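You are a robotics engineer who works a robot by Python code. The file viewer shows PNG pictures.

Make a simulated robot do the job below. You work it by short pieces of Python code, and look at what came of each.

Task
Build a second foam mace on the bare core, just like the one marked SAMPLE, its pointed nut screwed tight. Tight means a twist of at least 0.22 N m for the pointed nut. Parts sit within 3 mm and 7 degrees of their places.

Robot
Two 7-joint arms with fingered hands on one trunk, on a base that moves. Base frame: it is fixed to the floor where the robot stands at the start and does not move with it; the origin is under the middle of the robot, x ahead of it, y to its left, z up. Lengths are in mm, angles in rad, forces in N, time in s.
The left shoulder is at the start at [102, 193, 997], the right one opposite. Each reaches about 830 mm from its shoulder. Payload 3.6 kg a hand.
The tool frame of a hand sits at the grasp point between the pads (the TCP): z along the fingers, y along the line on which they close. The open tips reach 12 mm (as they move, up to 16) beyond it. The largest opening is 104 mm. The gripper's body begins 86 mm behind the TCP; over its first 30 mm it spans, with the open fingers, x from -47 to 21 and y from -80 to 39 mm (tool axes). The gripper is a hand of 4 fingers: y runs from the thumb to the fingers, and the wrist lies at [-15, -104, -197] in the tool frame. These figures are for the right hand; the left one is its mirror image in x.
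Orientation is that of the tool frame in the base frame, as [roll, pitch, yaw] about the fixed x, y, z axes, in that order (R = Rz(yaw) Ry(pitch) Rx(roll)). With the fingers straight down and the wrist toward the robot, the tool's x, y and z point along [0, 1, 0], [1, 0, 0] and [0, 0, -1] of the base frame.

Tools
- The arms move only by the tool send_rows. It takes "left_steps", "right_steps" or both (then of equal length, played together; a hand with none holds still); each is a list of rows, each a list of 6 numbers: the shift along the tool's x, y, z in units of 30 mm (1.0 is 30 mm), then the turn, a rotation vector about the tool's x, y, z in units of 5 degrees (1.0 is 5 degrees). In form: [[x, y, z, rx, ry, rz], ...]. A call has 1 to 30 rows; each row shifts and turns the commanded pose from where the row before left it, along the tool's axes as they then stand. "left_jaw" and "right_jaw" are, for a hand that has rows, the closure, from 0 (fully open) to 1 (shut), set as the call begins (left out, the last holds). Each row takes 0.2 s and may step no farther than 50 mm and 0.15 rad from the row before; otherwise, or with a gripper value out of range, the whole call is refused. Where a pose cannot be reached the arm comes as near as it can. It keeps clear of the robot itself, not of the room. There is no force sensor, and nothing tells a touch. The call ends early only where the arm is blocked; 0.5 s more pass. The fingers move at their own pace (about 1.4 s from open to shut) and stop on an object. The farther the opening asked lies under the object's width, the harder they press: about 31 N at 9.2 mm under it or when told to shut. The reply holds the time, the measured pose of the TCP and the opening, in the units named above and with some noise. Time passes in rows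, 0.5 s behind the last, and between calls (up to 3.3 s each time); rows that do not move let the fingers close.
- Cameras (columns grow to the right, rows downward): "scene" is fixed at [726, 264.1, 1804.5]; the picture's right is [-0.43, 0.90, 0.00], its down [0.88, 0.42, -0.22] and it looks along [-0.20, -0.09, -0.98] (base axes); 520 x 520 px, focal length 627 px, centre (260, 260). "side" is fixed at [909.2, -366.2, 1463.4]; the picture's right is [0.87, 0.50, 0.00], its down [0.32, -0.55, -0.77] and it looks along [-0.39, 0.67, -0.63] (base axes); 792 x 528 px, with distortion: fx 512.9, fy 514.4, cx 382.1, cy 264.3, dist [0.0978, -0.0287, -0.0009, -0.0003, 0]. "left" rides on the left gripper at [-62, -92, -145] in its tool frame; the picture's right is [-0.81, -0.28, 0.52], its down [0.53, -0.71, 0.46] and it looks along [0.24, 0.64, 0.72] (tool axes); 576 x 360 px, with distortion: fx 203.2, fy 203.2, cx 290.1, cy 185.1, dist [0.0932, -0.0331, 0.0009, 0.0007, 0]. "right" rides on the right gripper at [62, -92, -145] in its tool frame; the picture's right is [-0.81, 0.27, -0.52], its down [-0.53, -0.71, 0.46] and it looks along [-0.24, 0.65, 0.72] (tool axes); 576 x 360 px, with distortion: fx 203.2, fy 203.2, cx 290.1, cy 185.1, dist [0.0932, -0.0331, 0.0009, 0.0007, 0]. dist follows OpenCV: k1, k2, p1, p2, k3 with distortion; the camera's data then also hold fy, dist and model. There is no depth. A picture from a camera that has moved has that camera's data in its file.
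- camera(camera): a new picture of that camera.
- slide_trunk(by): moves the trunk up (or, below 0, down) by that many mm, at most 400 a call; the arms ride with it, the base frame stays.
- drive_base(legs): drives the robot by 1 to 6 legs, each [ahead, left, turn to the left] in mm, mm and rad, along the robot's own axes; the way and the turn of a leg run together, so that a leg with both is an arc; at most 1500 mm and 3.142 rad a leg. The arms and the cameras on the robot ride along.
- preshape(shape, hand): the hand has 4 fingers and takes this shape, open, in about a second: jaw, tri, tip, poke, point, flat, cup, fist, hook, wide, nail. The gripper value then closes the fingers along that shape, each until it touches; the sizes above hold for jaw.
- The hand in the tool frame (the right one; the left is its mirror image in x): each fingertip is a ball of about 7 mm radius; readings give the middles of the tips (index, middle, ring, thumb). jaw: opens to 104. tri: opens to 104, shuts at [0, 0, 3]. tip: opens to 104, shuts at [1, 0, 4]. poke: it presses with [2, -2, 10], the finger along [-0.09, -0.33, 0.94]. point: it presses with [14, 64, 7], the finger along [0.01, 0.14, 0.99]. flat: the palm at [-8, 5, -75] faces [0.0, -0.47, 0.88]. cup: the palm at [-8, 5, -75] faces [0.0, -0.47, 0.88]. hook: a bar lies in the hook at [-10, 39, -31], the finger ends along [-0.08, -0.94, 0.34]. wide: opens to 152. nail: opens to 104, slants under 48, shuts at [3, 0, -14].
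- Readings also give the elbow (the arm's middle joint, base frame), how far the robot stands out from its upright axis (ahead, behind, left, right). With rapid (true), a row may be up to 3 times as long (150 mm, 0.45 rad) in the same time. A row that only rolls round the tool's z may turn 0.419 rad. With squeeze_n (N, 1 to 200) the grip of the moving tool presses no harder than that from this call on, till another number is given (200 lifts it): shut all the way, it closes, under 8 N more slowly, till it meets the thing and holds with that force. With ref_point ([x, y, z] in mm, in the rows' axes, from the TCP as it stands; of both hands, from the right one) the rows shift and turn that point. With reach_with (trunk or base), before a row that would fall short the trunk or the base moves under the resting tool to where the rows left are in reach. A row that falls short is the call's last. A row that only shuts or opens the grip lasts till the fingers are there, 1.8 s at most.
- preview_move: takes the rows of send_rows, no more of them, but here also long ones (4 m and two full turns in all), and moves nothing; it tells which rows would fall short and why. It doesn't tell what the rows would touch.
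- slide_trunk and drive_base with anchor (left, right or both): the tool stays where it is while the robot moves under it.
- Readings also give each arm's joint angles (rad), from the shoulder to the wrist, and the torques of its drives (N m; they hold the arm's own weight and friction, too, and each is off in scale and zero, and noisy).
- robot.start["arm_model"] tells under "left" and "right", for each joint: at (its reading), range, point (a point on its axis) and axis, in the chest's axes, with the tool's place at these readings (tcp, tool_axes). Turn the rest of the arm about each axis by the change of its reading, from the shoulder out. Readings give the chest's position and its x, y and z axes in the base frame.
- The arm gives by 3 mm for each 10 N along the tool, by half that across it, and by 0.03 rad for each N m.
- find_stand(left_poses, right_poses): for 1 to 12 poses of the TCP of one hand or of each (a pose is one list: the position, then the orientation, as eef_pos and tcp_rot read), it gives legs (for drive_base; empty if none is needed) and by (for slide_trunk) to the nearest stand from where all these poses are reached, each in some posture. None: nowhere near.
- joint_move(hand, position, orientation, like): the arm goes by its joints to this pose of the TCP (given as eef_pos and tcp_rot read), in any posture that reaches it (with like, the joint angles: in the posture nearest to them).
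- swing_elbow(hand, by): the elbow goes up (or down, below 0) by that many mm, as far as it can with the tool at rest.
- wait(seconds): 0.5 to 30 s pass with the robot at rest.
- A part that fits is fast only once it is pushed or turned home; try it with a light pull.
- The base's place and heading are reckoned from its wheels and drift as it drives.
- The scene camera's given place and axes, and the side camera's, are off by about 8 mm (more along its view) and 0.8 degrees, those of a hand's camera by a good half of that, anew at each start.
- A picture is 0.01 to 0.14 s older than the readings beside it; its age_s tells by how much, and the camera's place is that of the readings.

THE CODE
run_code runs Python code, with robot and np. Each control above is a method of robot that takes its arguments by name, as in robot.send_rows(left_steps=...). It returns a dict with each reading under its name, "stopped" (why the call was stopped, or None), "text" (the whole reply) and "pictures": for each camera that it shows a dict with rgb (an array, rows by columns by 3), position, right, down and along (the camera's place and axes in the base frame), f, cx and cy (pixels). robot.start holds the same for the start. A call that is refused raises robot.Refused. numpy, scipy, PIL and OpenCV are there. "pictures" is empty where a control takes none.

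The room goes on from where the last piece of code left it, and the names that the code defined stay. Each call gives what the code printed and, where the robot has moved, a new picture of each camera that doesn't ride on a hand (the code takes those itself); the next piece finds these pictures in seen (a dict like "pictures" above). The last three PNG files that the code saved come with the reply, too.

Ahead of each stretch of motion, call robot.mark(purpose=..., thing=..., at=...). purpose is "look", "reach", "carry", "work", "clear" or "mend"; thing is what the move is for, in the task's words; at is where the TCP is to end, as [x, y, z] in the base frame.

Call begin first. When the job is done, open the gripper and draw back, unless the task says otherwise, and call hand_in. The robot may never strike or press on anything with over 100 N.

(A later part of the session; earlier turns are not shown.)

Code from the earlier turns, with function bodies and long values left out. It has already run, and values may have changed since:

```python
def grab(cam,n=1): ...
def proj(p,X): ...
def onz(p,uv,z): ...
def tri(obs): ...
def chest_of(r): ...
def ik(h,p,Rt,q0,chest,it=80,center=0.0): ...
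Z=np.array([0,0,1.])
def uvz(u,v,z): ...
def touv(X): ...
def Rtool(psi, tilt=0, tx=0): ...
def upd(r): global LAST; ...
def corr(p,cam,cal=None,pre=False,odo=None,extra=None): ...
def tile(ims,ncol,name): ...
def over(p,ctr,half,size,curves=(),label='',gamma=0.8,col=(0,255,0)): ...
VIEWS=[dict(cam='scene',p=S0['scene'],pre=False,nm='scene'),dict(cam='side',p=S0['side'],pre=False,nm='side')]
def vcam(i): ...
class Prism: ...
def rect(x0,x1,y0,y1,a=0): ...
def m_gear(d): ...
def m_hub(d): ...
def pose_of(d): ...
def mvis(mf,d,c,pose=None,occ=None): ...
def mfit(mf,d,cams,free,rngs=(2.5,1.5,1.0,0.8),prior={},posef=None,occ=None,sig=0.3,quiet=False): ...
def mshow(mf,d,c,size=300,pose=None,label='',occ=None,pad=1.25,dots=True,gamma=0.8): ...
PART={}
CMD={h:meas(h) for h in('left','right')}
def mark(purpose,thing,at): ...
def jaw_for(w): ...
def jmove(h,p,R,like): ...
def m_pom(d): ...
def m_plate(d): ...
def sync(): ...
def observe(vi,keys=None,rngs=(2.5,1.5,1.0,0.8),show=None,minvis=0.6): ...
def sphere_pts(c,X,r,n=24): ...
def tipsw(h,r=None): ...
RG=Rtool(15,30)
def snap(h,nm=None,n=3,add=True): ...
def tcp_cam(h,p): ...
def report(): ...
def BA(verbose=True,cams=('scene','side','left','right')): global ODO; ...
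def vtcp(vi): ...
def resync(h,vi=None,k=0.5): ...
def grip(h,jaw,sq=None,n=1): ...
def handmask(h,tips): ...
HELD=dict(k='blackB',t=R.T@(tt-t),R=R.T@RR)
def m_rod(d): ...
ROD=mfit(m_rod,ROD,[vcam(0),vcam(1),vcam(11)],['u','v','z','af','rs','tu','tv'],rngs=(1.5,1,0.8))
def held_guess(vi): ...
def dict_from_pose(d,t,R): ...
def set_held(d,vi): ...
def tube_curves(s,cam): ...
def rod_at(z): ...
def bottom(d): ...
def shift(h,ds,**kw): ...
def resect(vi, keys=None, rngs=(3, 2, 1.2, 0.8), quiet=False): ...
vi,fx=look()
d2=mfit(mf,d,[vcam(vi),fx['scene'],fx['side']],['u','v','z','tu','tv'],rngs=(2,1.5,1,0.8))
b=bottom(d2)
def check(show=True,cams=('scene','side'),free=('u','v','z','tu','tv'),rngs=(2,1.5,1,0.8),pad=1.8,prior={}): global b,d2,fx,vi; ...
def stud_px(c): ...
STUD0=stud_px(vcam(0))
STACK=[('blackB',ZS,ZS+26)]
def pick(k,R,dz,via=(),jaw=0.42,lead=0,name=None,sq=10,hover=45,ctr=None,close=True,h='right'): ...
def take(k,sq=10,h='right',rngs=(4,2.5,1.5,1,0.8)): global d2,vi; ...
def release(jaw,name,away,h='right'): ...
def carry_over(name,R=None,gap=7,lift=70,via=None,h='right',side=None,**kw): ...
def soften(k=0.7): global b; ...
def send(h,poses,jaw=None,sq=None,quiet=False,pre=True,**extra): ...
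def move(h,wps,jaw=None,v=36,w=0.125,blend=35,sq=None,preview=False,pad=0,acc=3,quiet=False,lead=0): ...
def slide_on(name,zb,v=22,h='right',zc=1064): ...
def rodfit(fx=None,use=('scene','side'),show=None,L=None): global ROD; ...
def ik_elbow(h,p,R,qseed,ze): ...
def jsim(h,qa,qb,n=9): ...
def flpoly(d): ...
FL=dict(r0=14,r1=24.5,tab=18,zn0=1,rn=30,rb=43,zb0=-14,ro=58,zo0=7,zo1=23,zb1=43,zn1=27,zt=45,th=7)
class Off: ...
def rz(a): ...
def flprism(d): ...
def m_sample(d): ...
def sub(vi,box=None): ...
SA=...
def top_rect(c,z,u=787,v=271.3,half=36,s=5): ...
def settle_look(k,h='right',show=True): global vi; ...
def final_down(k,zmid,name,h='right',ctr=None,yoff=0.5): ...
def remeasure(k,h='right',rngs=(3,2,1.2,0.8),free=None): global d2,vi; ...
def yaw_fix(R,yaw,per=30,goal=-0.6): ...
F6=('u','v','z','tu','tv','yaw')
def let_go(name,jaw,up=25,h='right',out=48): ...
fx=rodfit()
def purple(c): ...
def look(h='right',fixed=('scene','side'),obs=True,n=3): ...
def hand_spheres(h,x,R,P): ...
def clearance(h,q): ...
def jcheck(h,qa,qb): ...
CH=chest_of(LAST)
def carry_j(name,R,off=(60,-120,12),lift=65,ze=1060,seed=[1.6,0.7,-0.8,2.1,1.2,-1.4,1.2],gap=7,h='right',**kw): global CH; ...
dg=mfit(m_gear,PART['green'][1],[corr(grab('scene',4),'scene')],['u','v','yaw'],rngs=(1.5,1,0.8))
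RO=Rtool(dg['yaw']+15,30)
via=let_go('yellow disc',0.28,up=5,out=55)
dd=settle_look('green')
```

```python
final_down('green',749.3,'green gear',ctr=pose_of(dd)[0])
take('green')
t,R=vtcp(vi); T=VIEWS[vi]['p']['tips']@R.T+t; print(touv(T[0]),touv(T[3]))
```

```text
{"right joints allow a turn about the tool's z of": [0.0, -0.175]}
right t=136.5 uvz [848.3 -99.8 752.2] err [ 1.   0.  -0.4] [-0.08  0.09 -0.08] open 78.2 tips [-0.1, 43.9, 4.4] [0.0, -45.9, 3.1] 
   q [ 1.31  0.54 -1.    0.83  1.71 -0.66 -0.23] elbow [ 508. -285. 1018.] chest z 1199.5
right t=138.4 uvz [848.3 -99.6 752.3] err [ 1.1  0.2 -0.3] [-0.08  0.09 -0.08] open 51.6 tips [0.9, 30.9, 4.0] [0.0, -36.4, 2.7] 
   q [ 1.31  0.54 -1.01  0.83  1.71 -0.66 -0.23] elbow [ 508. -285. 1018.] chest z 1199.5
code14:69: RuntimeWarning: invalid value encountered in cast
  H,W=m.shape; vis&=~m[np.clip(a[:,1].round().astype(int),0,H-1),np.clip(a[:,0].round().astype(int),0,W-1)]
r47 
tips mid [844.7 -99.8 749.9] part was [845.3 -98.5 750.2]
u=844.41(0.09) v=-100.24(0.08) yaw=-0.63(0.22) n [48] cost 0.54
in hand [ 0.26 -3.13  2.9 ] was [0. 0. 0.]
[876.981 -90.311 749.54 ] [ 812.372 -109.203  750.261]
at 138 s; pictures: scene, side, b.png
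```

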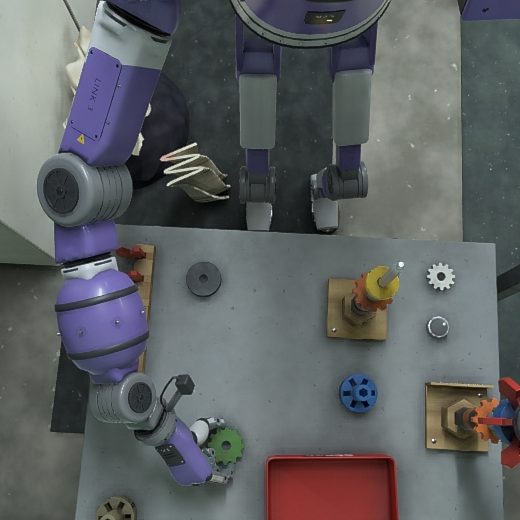

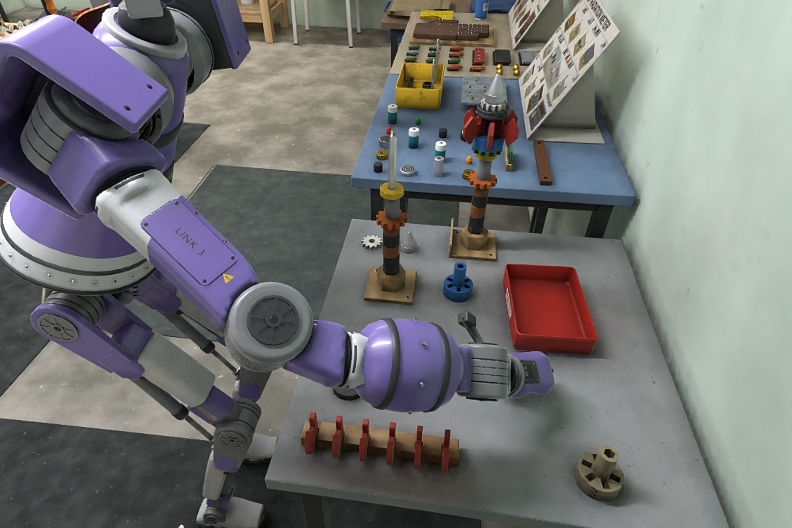

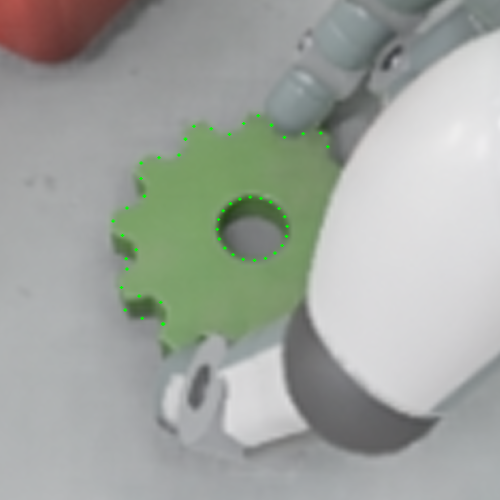

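```python
RP=yaw_fix(CMD['right'][1],d2['yaw'])
carry_over('green gear',RP,lift=70,free=F6,rngs=(3,2,1.5,1,0.8))
```

```text
{"right joints allow a turn about the tool's z of": [1.745, -4.014]}
right t=142.4 uvz [ 619.   113.2 1113.7] err [1.1 3.3 0.3] [ 0.01 -0.14 -0.24] open 51.5 tips [0.9, 30.9, 4.0] [1.1, -35.8, 1.9] 
   q [ 1.94  0.59 -1.15  2.24  1.13 -1.37  1.61] elbow [ 561. -296. 1176.] chest z 1199.1
r48 white(-0.1,-0.2|0.70) nuttip(-0.0,0.0|0.58)
  resect [ 0.12  0.   -0.16 -0.1  -0.02 -0.41] rms 0.07
guess {'u': 614.75, 'v': 113.01, 'z': 1110.39, 'tu': 0.0, 'tv': -0.12, 'yaw': -0.69}
u=615.38(0.07) v=113.42(0.08) z=1110.22(0.10) tu=-0.56(0.29) tv=-0.22(0.34) yaw=-1.24(0.20) n [46, 54, 76] cost 0.64
in hand [ 0.38 -2.42  3.17] was [ 0.26 -3.13  2.9 ]
bottom [ 615.416  113.324 1100.022] off [0.912 2.655 0.   ]
at 142 s; pictures: scene, side, a.png
```

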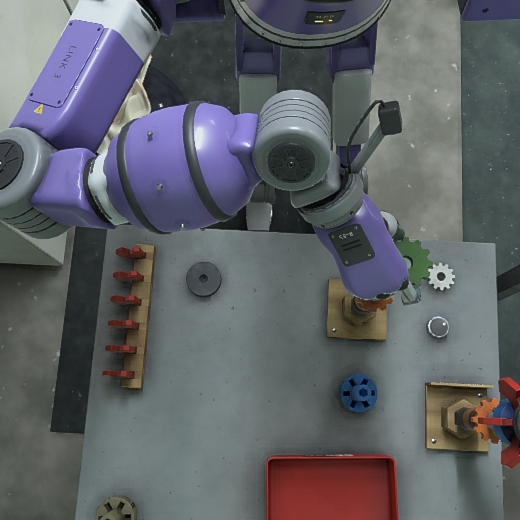

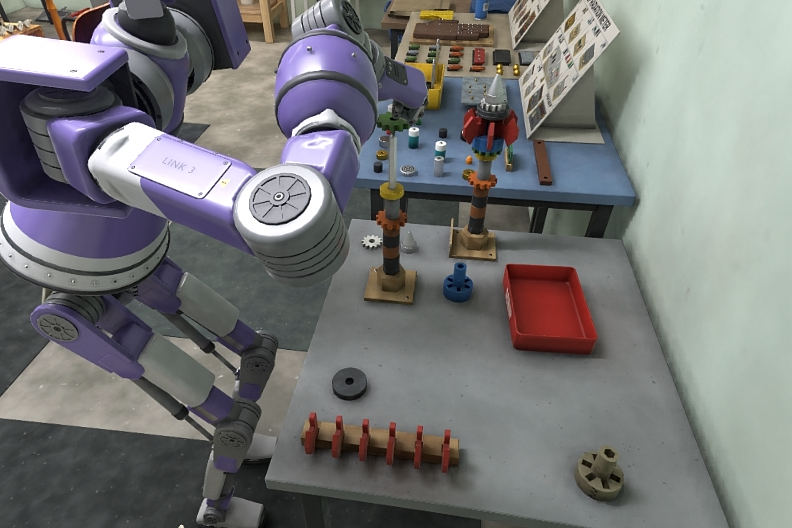

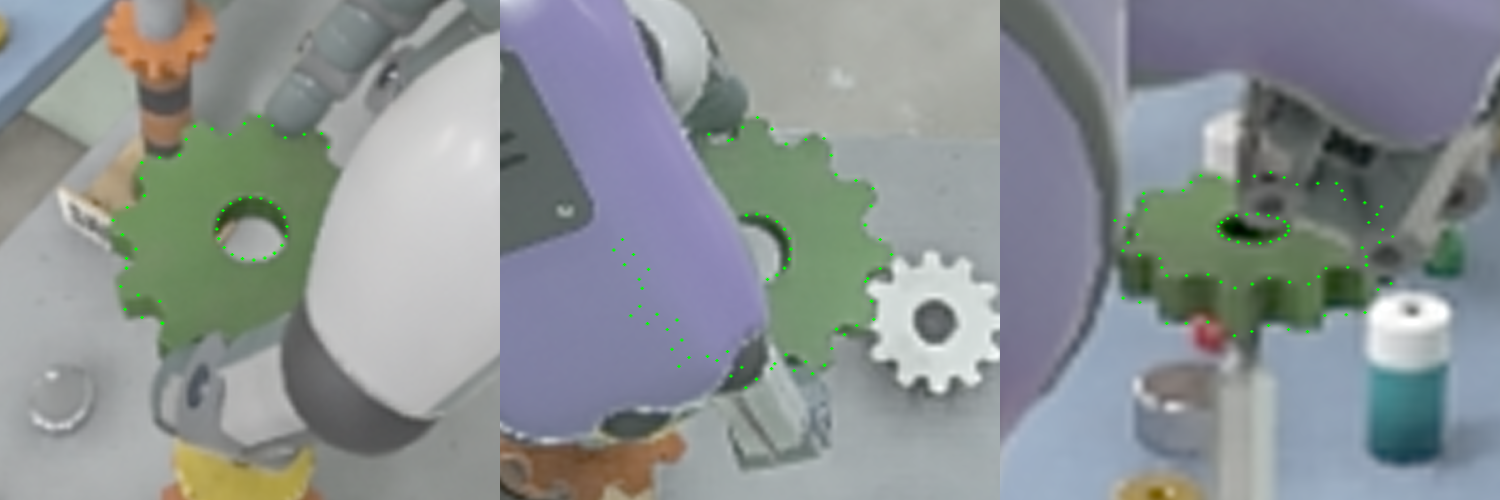

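```python
soften(0.9); slide_on('green gear',981+0.8,v=18)
check(cams=('scene',),free=F6); print('stud',stud_px(fx['scene'])-STUD0)
dh=mfit(m_hub,PART['hub'][1],[vcam(j) for j in(0,1,8,9,10,28,41,46)],['u','v','z','yaw','Rs','af','hs','h','Ro','s0','s1','sw'],rngs=(1.5,1,0.8))
tile([mshow(m_hub,dh,vcam(j),450,pad=1.2,gamma=0.6) for j in(0,8,41,42,36,28)],3,'b.png')
```

```text
{"right joints allow a turn about the tool's z of": [1.571, -0.873]}
right t=144.8 uvz [618.2 109.1 994.4] err [ 1.1  1.4 -0.8] [-0.08 -0.06 -0.13] open 50.9 tips [0.9, 30.9, 4.0] [0.0, -36.2, 2.6] 
   q [ 1.68  0.66 -1.34  2.29  0.78 -1.21  1.63] elbow [ 541. -310. 1107.] chest z 1199.8
r49 white(0.2,-0.7|0.73) nuttip(0.4,-0.6|0.47)
  resect [-0.34  0.74 -0.1  -0.55 -0.33 -0.54] rms 0.08
guess {'u': 612.59, 'v': 110.38, 'z': 992.32, 'tu': -0.65, 'tv': -0.16, 'yaw': -1.15}
u=612.19(0.10) v=110.01(0.10) z=992.51(0.27) tu=1.33(0.67) tv=-1.05(0.74) yaw=-0.57(0.24) n [43, 59] cost 0.54
in hand [ 0.25 -2.91  2.89] was [ 0.38 -2.42  3.17]
bottom [612.375 110.252 982.31 ] off [-2.076 -0.752  0.   ]
stud [-1.337 -2.177]
u=753.86(0.02) v=111.41(0.04) z=811.59(0.05) yaw=32.92(0.11) Rs=12.18(0.03) af=12.30(0.13) hs=45.15(0.05) h=70.86(0.07) Ro=29.77(0.03) s0=13.37(0.10) s1=25.28(0.06) sw=8.21(0.08) n [172, 182, 176, 142, 82, 176, 174, 117] cost 0.52
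at 145 s; pictures: scene, side, a.png, b.png
```

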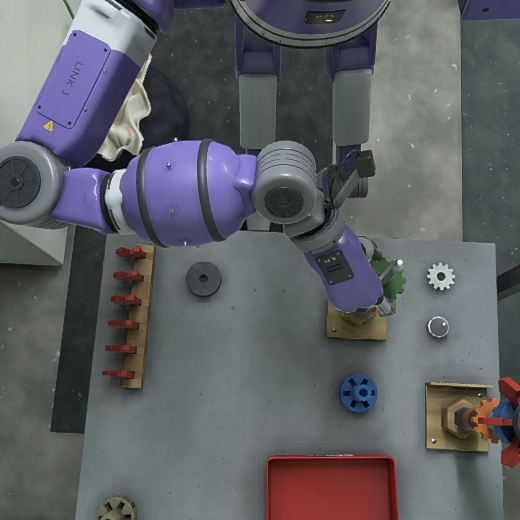

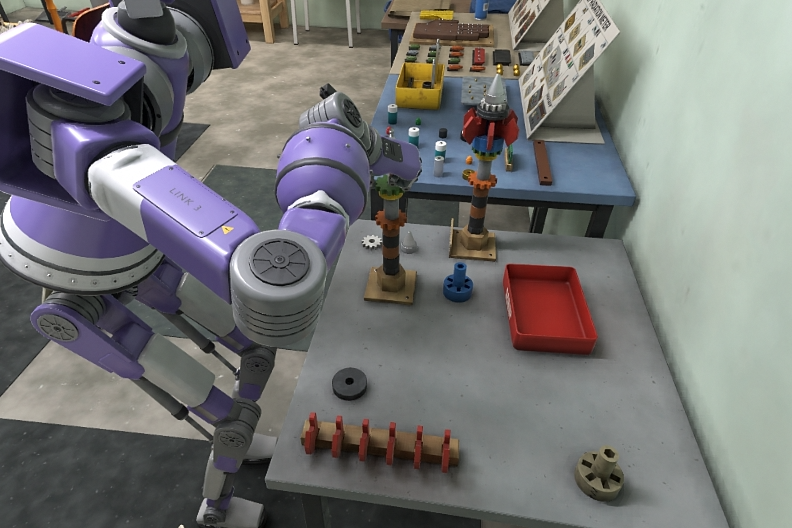

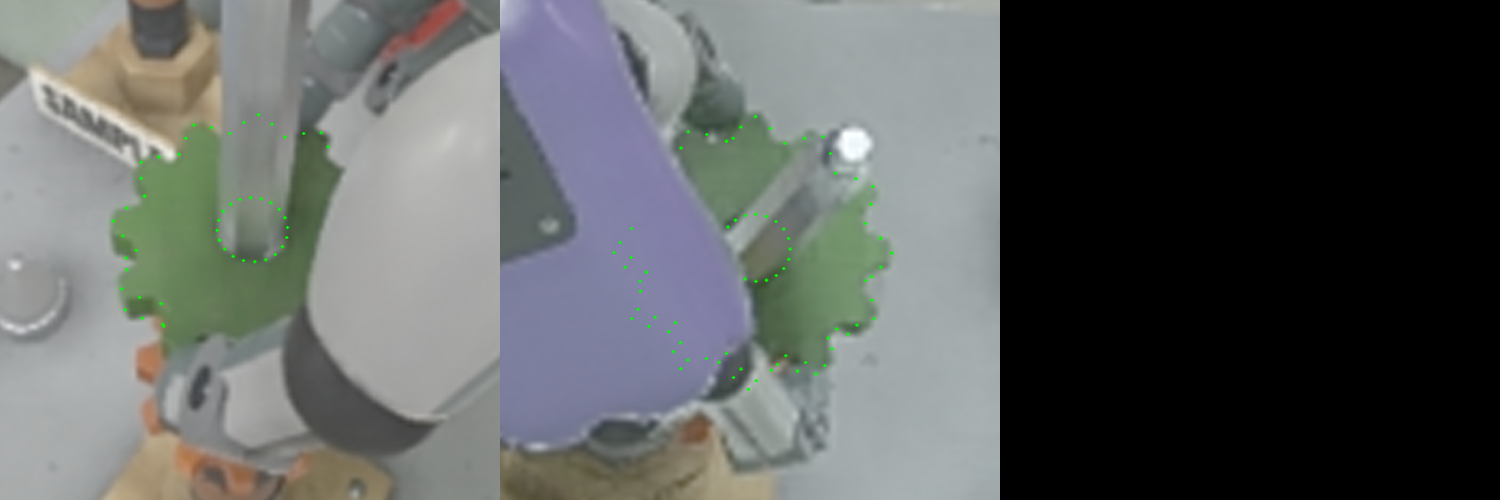

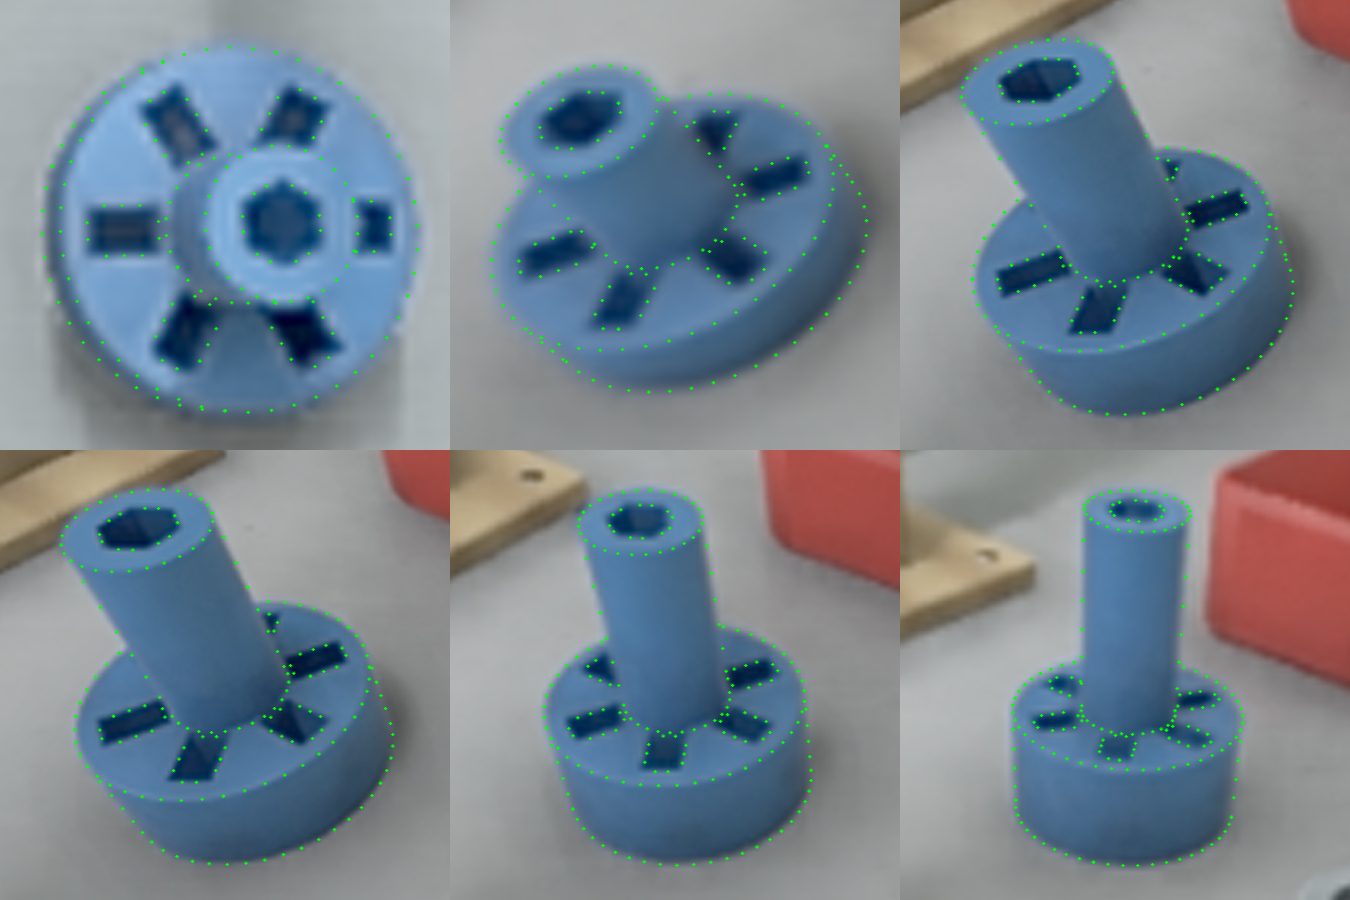

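```python
STACK.append(('green',981.5,991.7))
PART['hub'][1].update({k:dh[k] for k in('yaw','Rs','af','hs','h','Ro','s0','s1','sw')})
RH=Rtool(28,30)
via=let_go('green gear',0.26,up=5,out=58)
pick('hub',RH,45.15+11,via=via+[(uvz(700,20,950),Rtool(22,30))],jaw=0.26,name='blue hub',hover=85)
fx=rodfit()
```

```text
right t=146.3 uvz [618.1 109.2 994.9] err [ 1.   1.4 -0.3] [-0.05 -0.15 -0.13] open 76.7 tips [0.0, 45.5, 4.4] [-0.9, -46.0, 2.9] 
   q [ 1.69  0.66 -1.33  2.29  0.78 -1.21  1.63] elbow [ 542. -310. 1106.] chest z 1199.8
{"right joints allow a turn about the tool's z of": [0.0, 0.0]}
right t=149.3 uvz [757.5 111.  760. ] err [1.1 0.7 1.6] [ 0.13 -0.08 -0.14] open 76.8 tips [0.0, 45.5, 4.4] [-0.9, -46.0, 2.9] 
   q [ 1.44  0.39 -1.48  1.19  1.35 -0.45  0.45] elbow [ 533. -236. 1028.] chest z 1199.2
right t=150.6 uvz [756.5 112.  759.1] err [0.1 1.7 0.7] [ 0.13 -0.08 -0.14] open 56.0 tips [0.0, 35.0, 3.8] [0.2, -35.8, 2.8] 
   q [ 1.44  0.39 -1.48  1.19  1.34 -0.45  0.45] elbow [ 533. -236. 1028.] chest z 1199.2
r51 nuttip(1.7,-1.1|0.44)
  resect [-0.51  0.73 -0.56 -0.27 -0.41 -0.29] rms 0.01
tips mid [754.9 112.  756.5] part was [754.  111.6 811.6]
u=754.98(0.04) v=111.28(0.05) yaw=32.18(0.27) n [109] cost 0.38
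in hand [ 27.17  -0.67 -44.73] was [0. 0. 0.]
stud [ 0.049 -0.085]
rod {'u': np.float64(614.41), 'v': np.float64(110.92), 'z': np.float64(1093.87), 'tu': np.float64(0.12), 'tv': np.float64(0.01)}
at 151 s; pictures: scene, side, b.png
```

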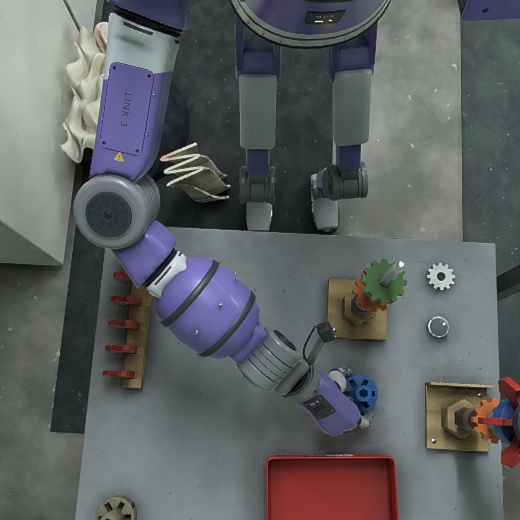

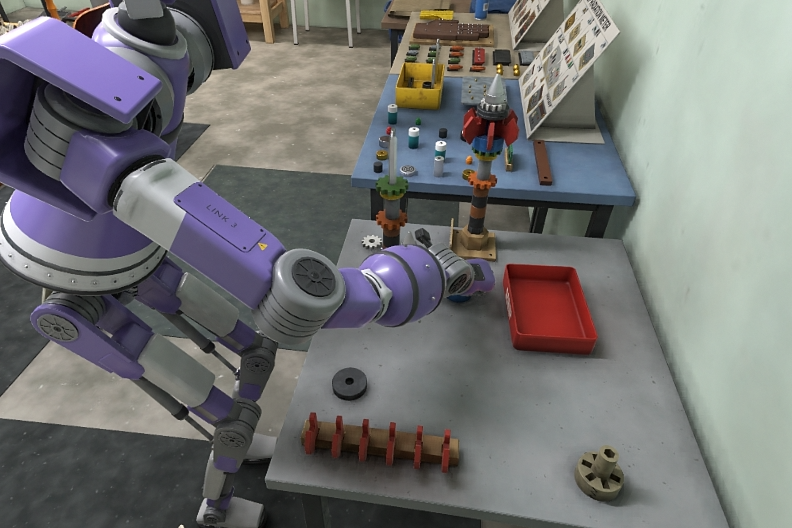

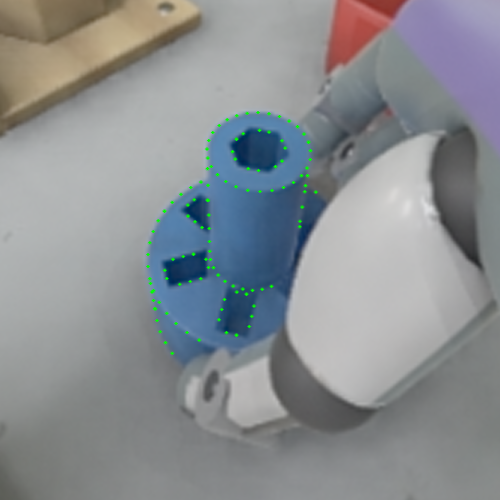

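```python
RP=yaw_fix(CMD['right'][1],d2['yaw'],60,29.4)
bt=HELD['t']-HELD['R'][:,2]*d2['h']; goal=pose_of(ROD)[0]+Z*7-RP@bt
carry_over('blue hub',RP,lift=60,via=[(goal+uvz(85,-85,14),RP)],free=F6,rngs=(3,2,1.5,1,0.8),pad=1.3)
```

```text
{"right joints allow a turn about the tool's z of": [2.618, -3.84]}
right t=154.5 uvz [ 618.1  112.3 1116.7] err [ 2.7  2.1 -2.7] [-0.07  0.22  0.5 ] open 53.8 tips [0.4, 33.6, 3.9] [-0.3, -34.6, 3.0] 
   q [ 2.05  0.67 -1.28  2.17  1.32 -1.14  1.39] elbow [ 551. -312. 1206.] chest z 1200.6
r52 white(-0.1,-0.0|0.73) nuttip(-0.6,-1.5|0.52)
  resect [ 0.4   0.07 -0.07 -0.16  0.43  0.18] rms 0.27
guess {'u': 615.21, 'v': 110.5, 'z': 1170.41, 'tu': -0.13, 'tv': 0.21, 'yaw': 29.82}
u=615.38(0.06) v=110.99(0.06) z=1169.97(0.07) tu=0.09(0.10) tv=-0.01(0.08) yaw=30.12(0.23) n [114, 120, 143] cost 0.68
in hand [ 27.27  -0.3  -44.17] was [ 27.17  -0.67 -44.73]
bottom [ 615.392  111.103 1099.112] off [0.983 0.199 0.   ]
at 155 s; pictures: scene, side, a.png
```

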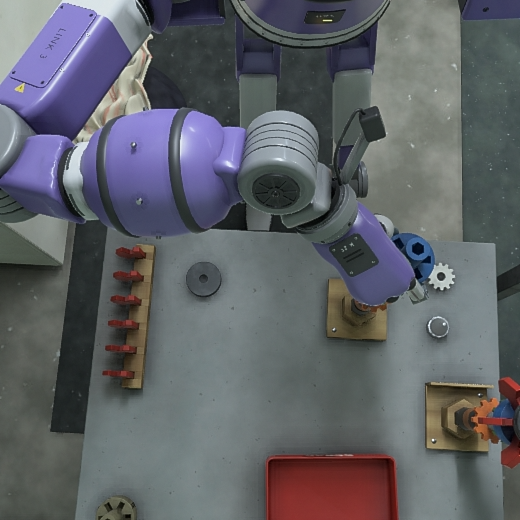

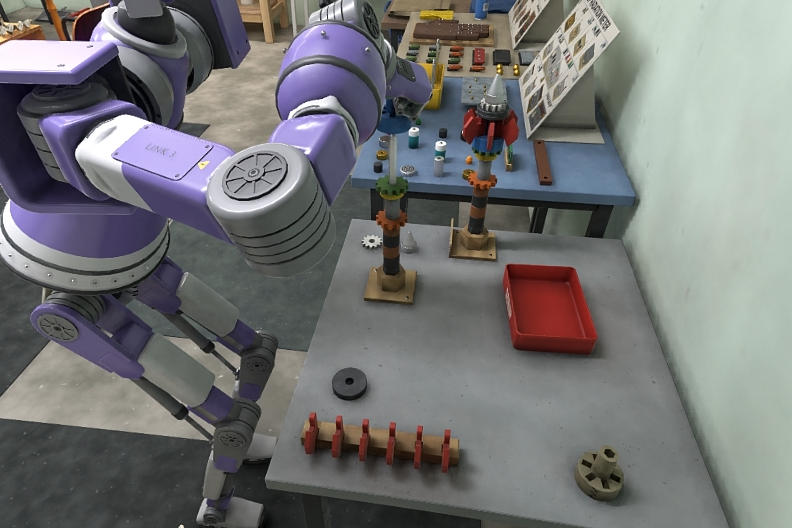

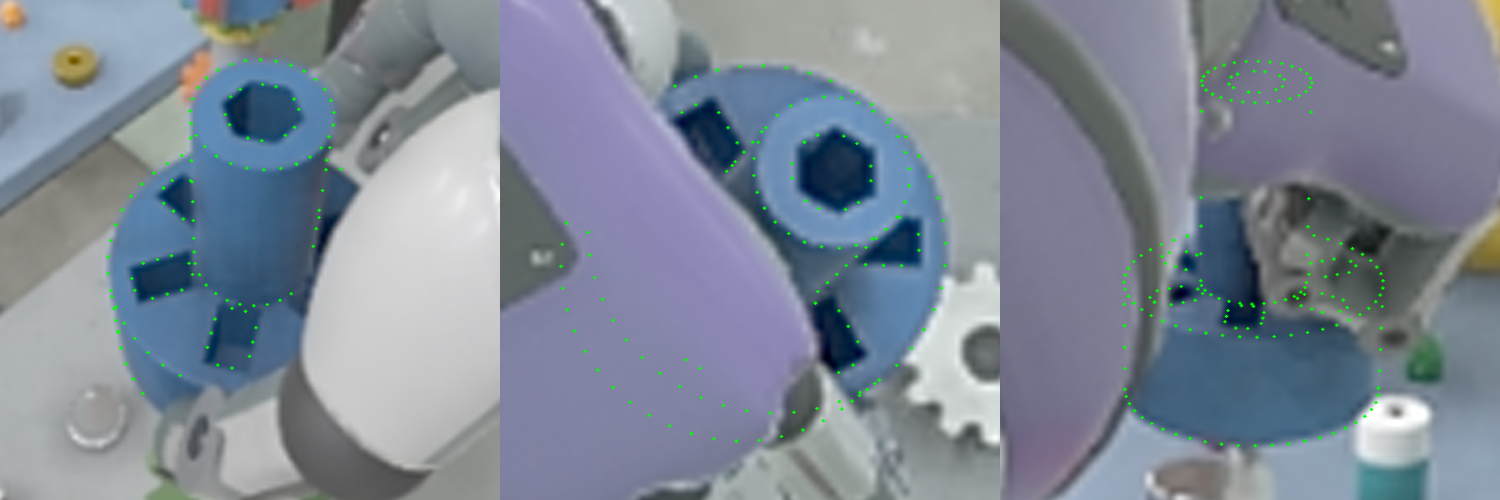

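```python
p0,R=CMD['right']; e=rod_at(b[2])-b; R1=yaw_fix(R,d2['yaw'],60,29.4)
mark('carry','blue hub',p0+rod_at(992)-b)
move('right',[(p0+e*0.9-Z*2,R1),(p0+e*0.9-Z*(b[2]-1062),R1)],v=7,blend=3,acc=1)
check(free=F6,pad=1.3)
```

```text
{"right joints allow a turn about the tool's z of": [2.618, -3.84]}
right t=156.2 uvz [ 616.2  110.4 1078.9] err [ 1.6  0.4 -3.4] [-0.04  0.18  0.16] open 53.8 tips [0.4, 33.6, 3.9] [-0.3, -34.6, 3.0] 
   q [ 1.97  0.68 -1.32  2.21  1.2  -1.1   1.43] elbow [ 553. -315. 1183.] chest z 1200.6
r53 white(0.1,-0.4|0.74) nuttip(0.0,-0.0|0.59)
  resect [ 0.07  0.06 -0.37 -0.3  -0.16 -0.32] rms 0.09
guess {'u': 615.69, 'v': 111.14, 'z': 1132.13, 'tu': 0.08, 'tv': 0.02, 'yaw': 29.29}
u=615.50(0.05) v=110.61(0.06) z=1132.45(0.07) tu=0.09(0.08) tv=0.08(0.08) yaw=28.73(0.20) n [112, 125, 146] cost 0.55
in hand [ 27.08  -0.7  -44.65] was [ 27.27  -0.3  -44.17]
bottom [ 615.397  110.712 1061.588] off [ 0.995 -0.272  0.   ]
at 156 s; pictures: scene, side, a.png
```

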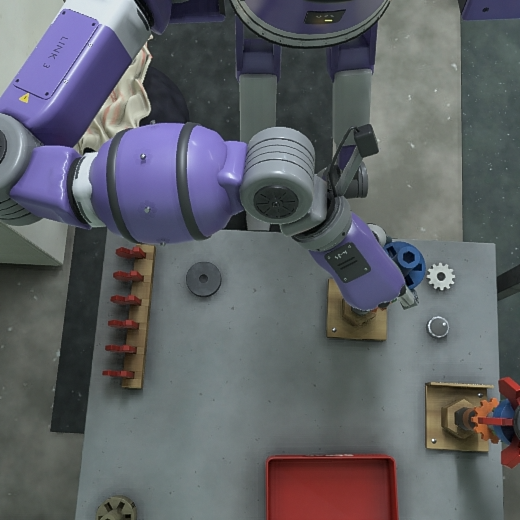

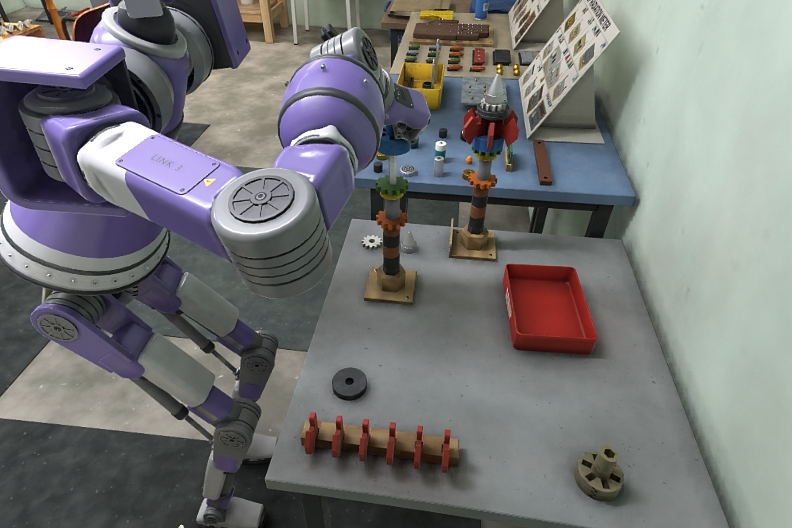

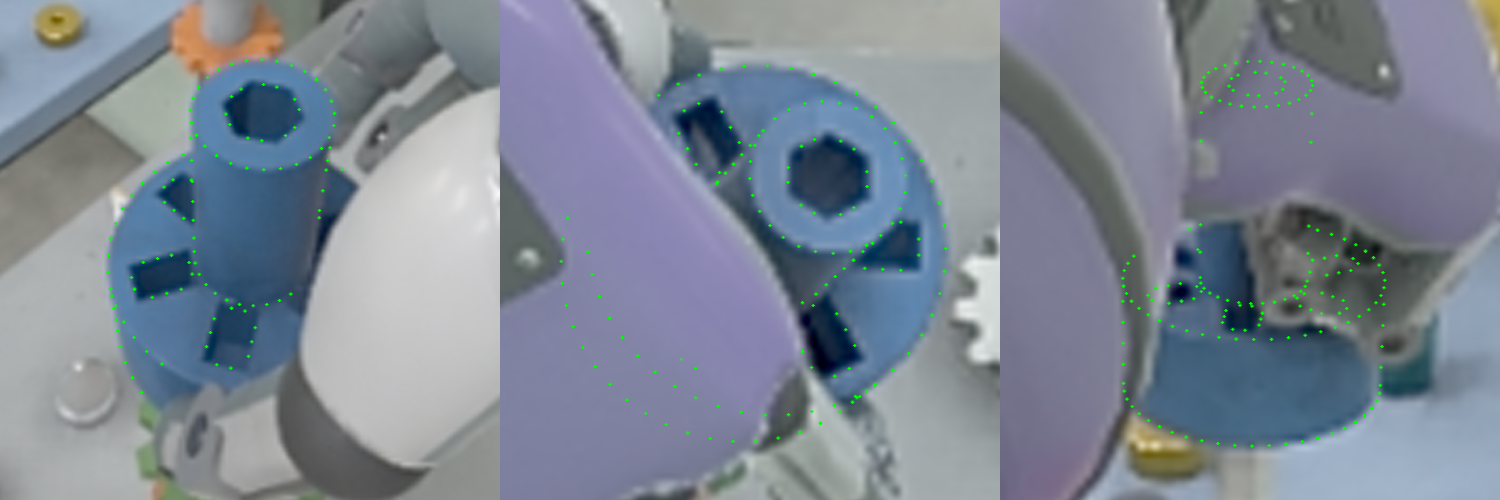

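```python
soften(0.9); slide_on('blue hub',991.5,v=12)
check(cams=('scene',),free=F6,pad=1.3); print('stud',stud_px(fx['scene'])-STUD0)
VHUB=vi
for k in('r0','r1','rn','rb','ro','th'): FL[k]=SA[k]
FL.update(zn0=0.8,zb0=-16,zo0=7,zo1=23,zb1=43,zn1=26.3,zt=45,tab=18)
def m_flange(d): return [flprism(d)]
sc0=vcam(0); sd0=vcam(1)
tops=[]
for (a,b_) in(((708,100),(143,124)),((690,268),(352,148)),((676,437),(566,175)),((657,610),(783,200)),((640,789),(1001,228)),((625,968),(1222,259))):
    ua=np.array([95+(a[0]-420+.5)/7-.5,235+(a[1]+.5)/7-.5]); ub=np.array([295+(b_[0]+.5)/8-.5,400+(b_[1]+.5)/8-.5])
    X,e=tri([(sc0,ua),(sd0,ub)]); tops.append(X); print(touv(X).round(1),e)
```

```text
{"right joints allow a turn about the tool's z of": [1.92, -0.524]}
right t=157.9 uvz [ 615.3  110.1 1011.1] err [ 1.6 -0.3 -1.1] [-0.04  0.18  0.16] open 53.6 tips [0.4, 33.6, 3.9] [0.3, -35.3, 2.6] 
   q [ 1.83  0.7  -1.42  2.23  0.99 -1.02  1.46] elbow [ 544. -322. 1145.] chest z 1199.7
r54 white(0.4,-0.8|0.76) nuttip(0.4,-0.4|0.54)
  resect [-0.39  0.53 -0.56 -0.68 -0.62 -0.55] rms 0.11
guess {'u': 613.2, 'v': 111.33, 'z': 1062.73, 'tu': 0.2, 'tv': 0.03, 'yaw': 28.72}
u=613.35(0.08) v=112.05(0.08) z=1063.40(0.11) tu=-0.37(0.10) tv=0.30(0.11) yaw=27.80(0.22) n [102, 121] cost 0.50
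in hand [ 27.93  -0.27 -44.92] was [ 27.08  -0.7  -44.65]
bottom [612.974 111.598 992.541] off [-1.416  0.466  0.   ]
stud [ 0.657 -1.451]
[ 537.8 -257.5  806. ] [array([-0. ,  0.2]), array([-0.2, -0. ])]
[ 577.7 -258.4  806.6] [array([ 0., -0.]), array([0., 0.])]
[ 617.3 -258.6  805.7] [array([-0. ,  0.2]), array([-0.2, -0. ])]
[ 657.4 -259.5  806.8] [array([-0. ,  0.2]), array([-0.2, -0.1])]
[ 697.5 -260.1  806.5] [array([-0. ,  0.1]), array([-0.1, -0. ])]
[ 737.3 -260.4  805.4] [array([-0. ,  0.1]), array([-0.2, -0. ])]
at 158 s; pictures: scene, side, a.png
```

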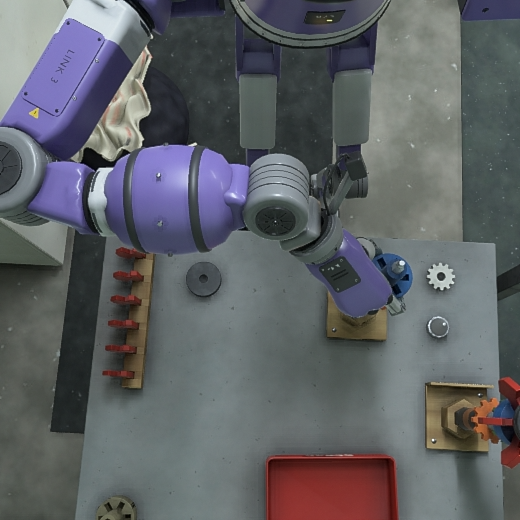

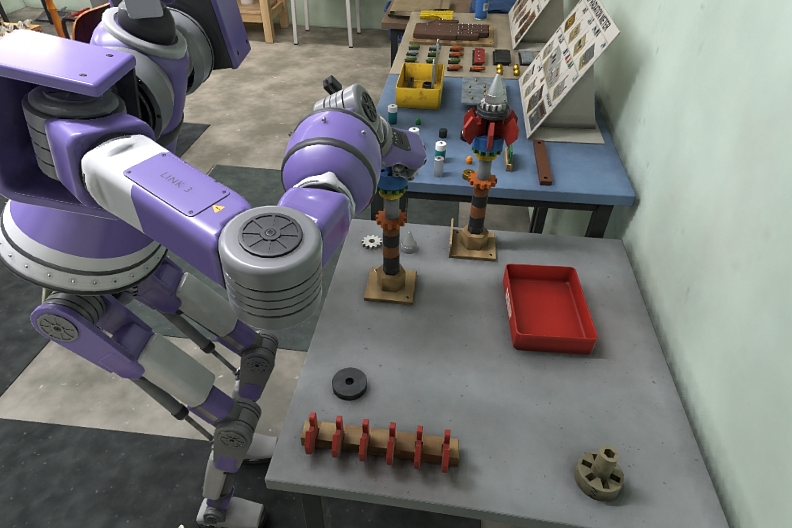

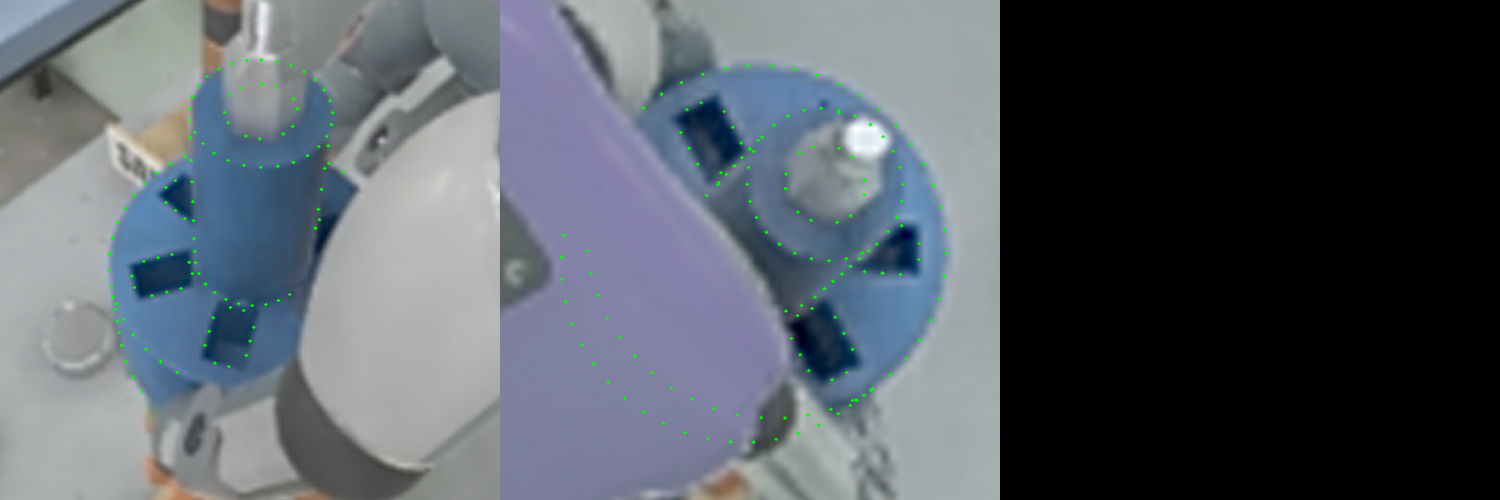

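```python
STACK.append(('hub',992.3,1063.2))
def m_rack(d):
    o=[Off(flprism(d),[0,d['pitch']*i,0]) for i in range(6)]
    o.append(Prism(rect(d['ka'],d['kb'],d['k0'],d['k1']),d['kz']-18,d['kz'],ne=[4,30,4,30],nv=1))
    return o
RK=dict(FL,u=537.7,v=-238.4,z=761.5,yaw=-90.8,pitch=39.93,ka=2,kb=32,k0=-16,k1=217,kz=-2)
cs=[vcam(j) for j in(0,1,2,3,4,5)]
RK=mfit(m_rack,RK,cs[:2],['u','v','z','yaw','ka','kb','k0','k1','kz','zt'],rngs=(3,2,1.2,0.8))
RK=mfit(m_rack,RK,cs[:4],['u','v','z','yaw','pitch','ka','kb','kz','zt','r0','r1','th','zb1','zn1','zo0','zo1','rb'],rngs=(1.2,0.8),prior={'r1':0.5,'zb1':1,'rb':1})
ims=[]
for c in cs[:4]:
    Xw,T,a,n,vis=mvis(m_rack,RK,c); t,R=pose_of(RK); ctr=proj(c,t+R@[35,40,20])[0]; ims.append(over(c,ctr,42 if c['f']>300 else 30,700,[a[vis]],gamma=0.7))
tile(ims,2,'a.png')
```

```text
u=538.04(0.04) v=-238.07(0.09) z=760.43(0.18) yaw=-91.11(0.04) ka=3.14(0.11) kb=30.90(0.12) k0=-14.63(0.26) k1=220.00(0.17) kz=-2.38(0.28) zt=47.73(0.32) n [392, 340] cost 0.63
u=537.68(0.04) v=-237.98(0.10) z=761.74(0.24) yaw=-91.02(0.03) pitch=40.06(0.01) ka=3.08(0.12) kb=31.12(0.13) kz=-4.65(0.30) zt=44.51(0.30) r0=13.61(0.12) r1=24.16(0.14) th=7.16(0.05) zb1=41.53(0.32) zn1=22.10(0.40) zo0=4.99(0.48) zo1=22.24(0.33) rb=43.65(0.18) n [393, 355, 350, 359] cost 0.63
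at 158 s; pictures: a.png
```

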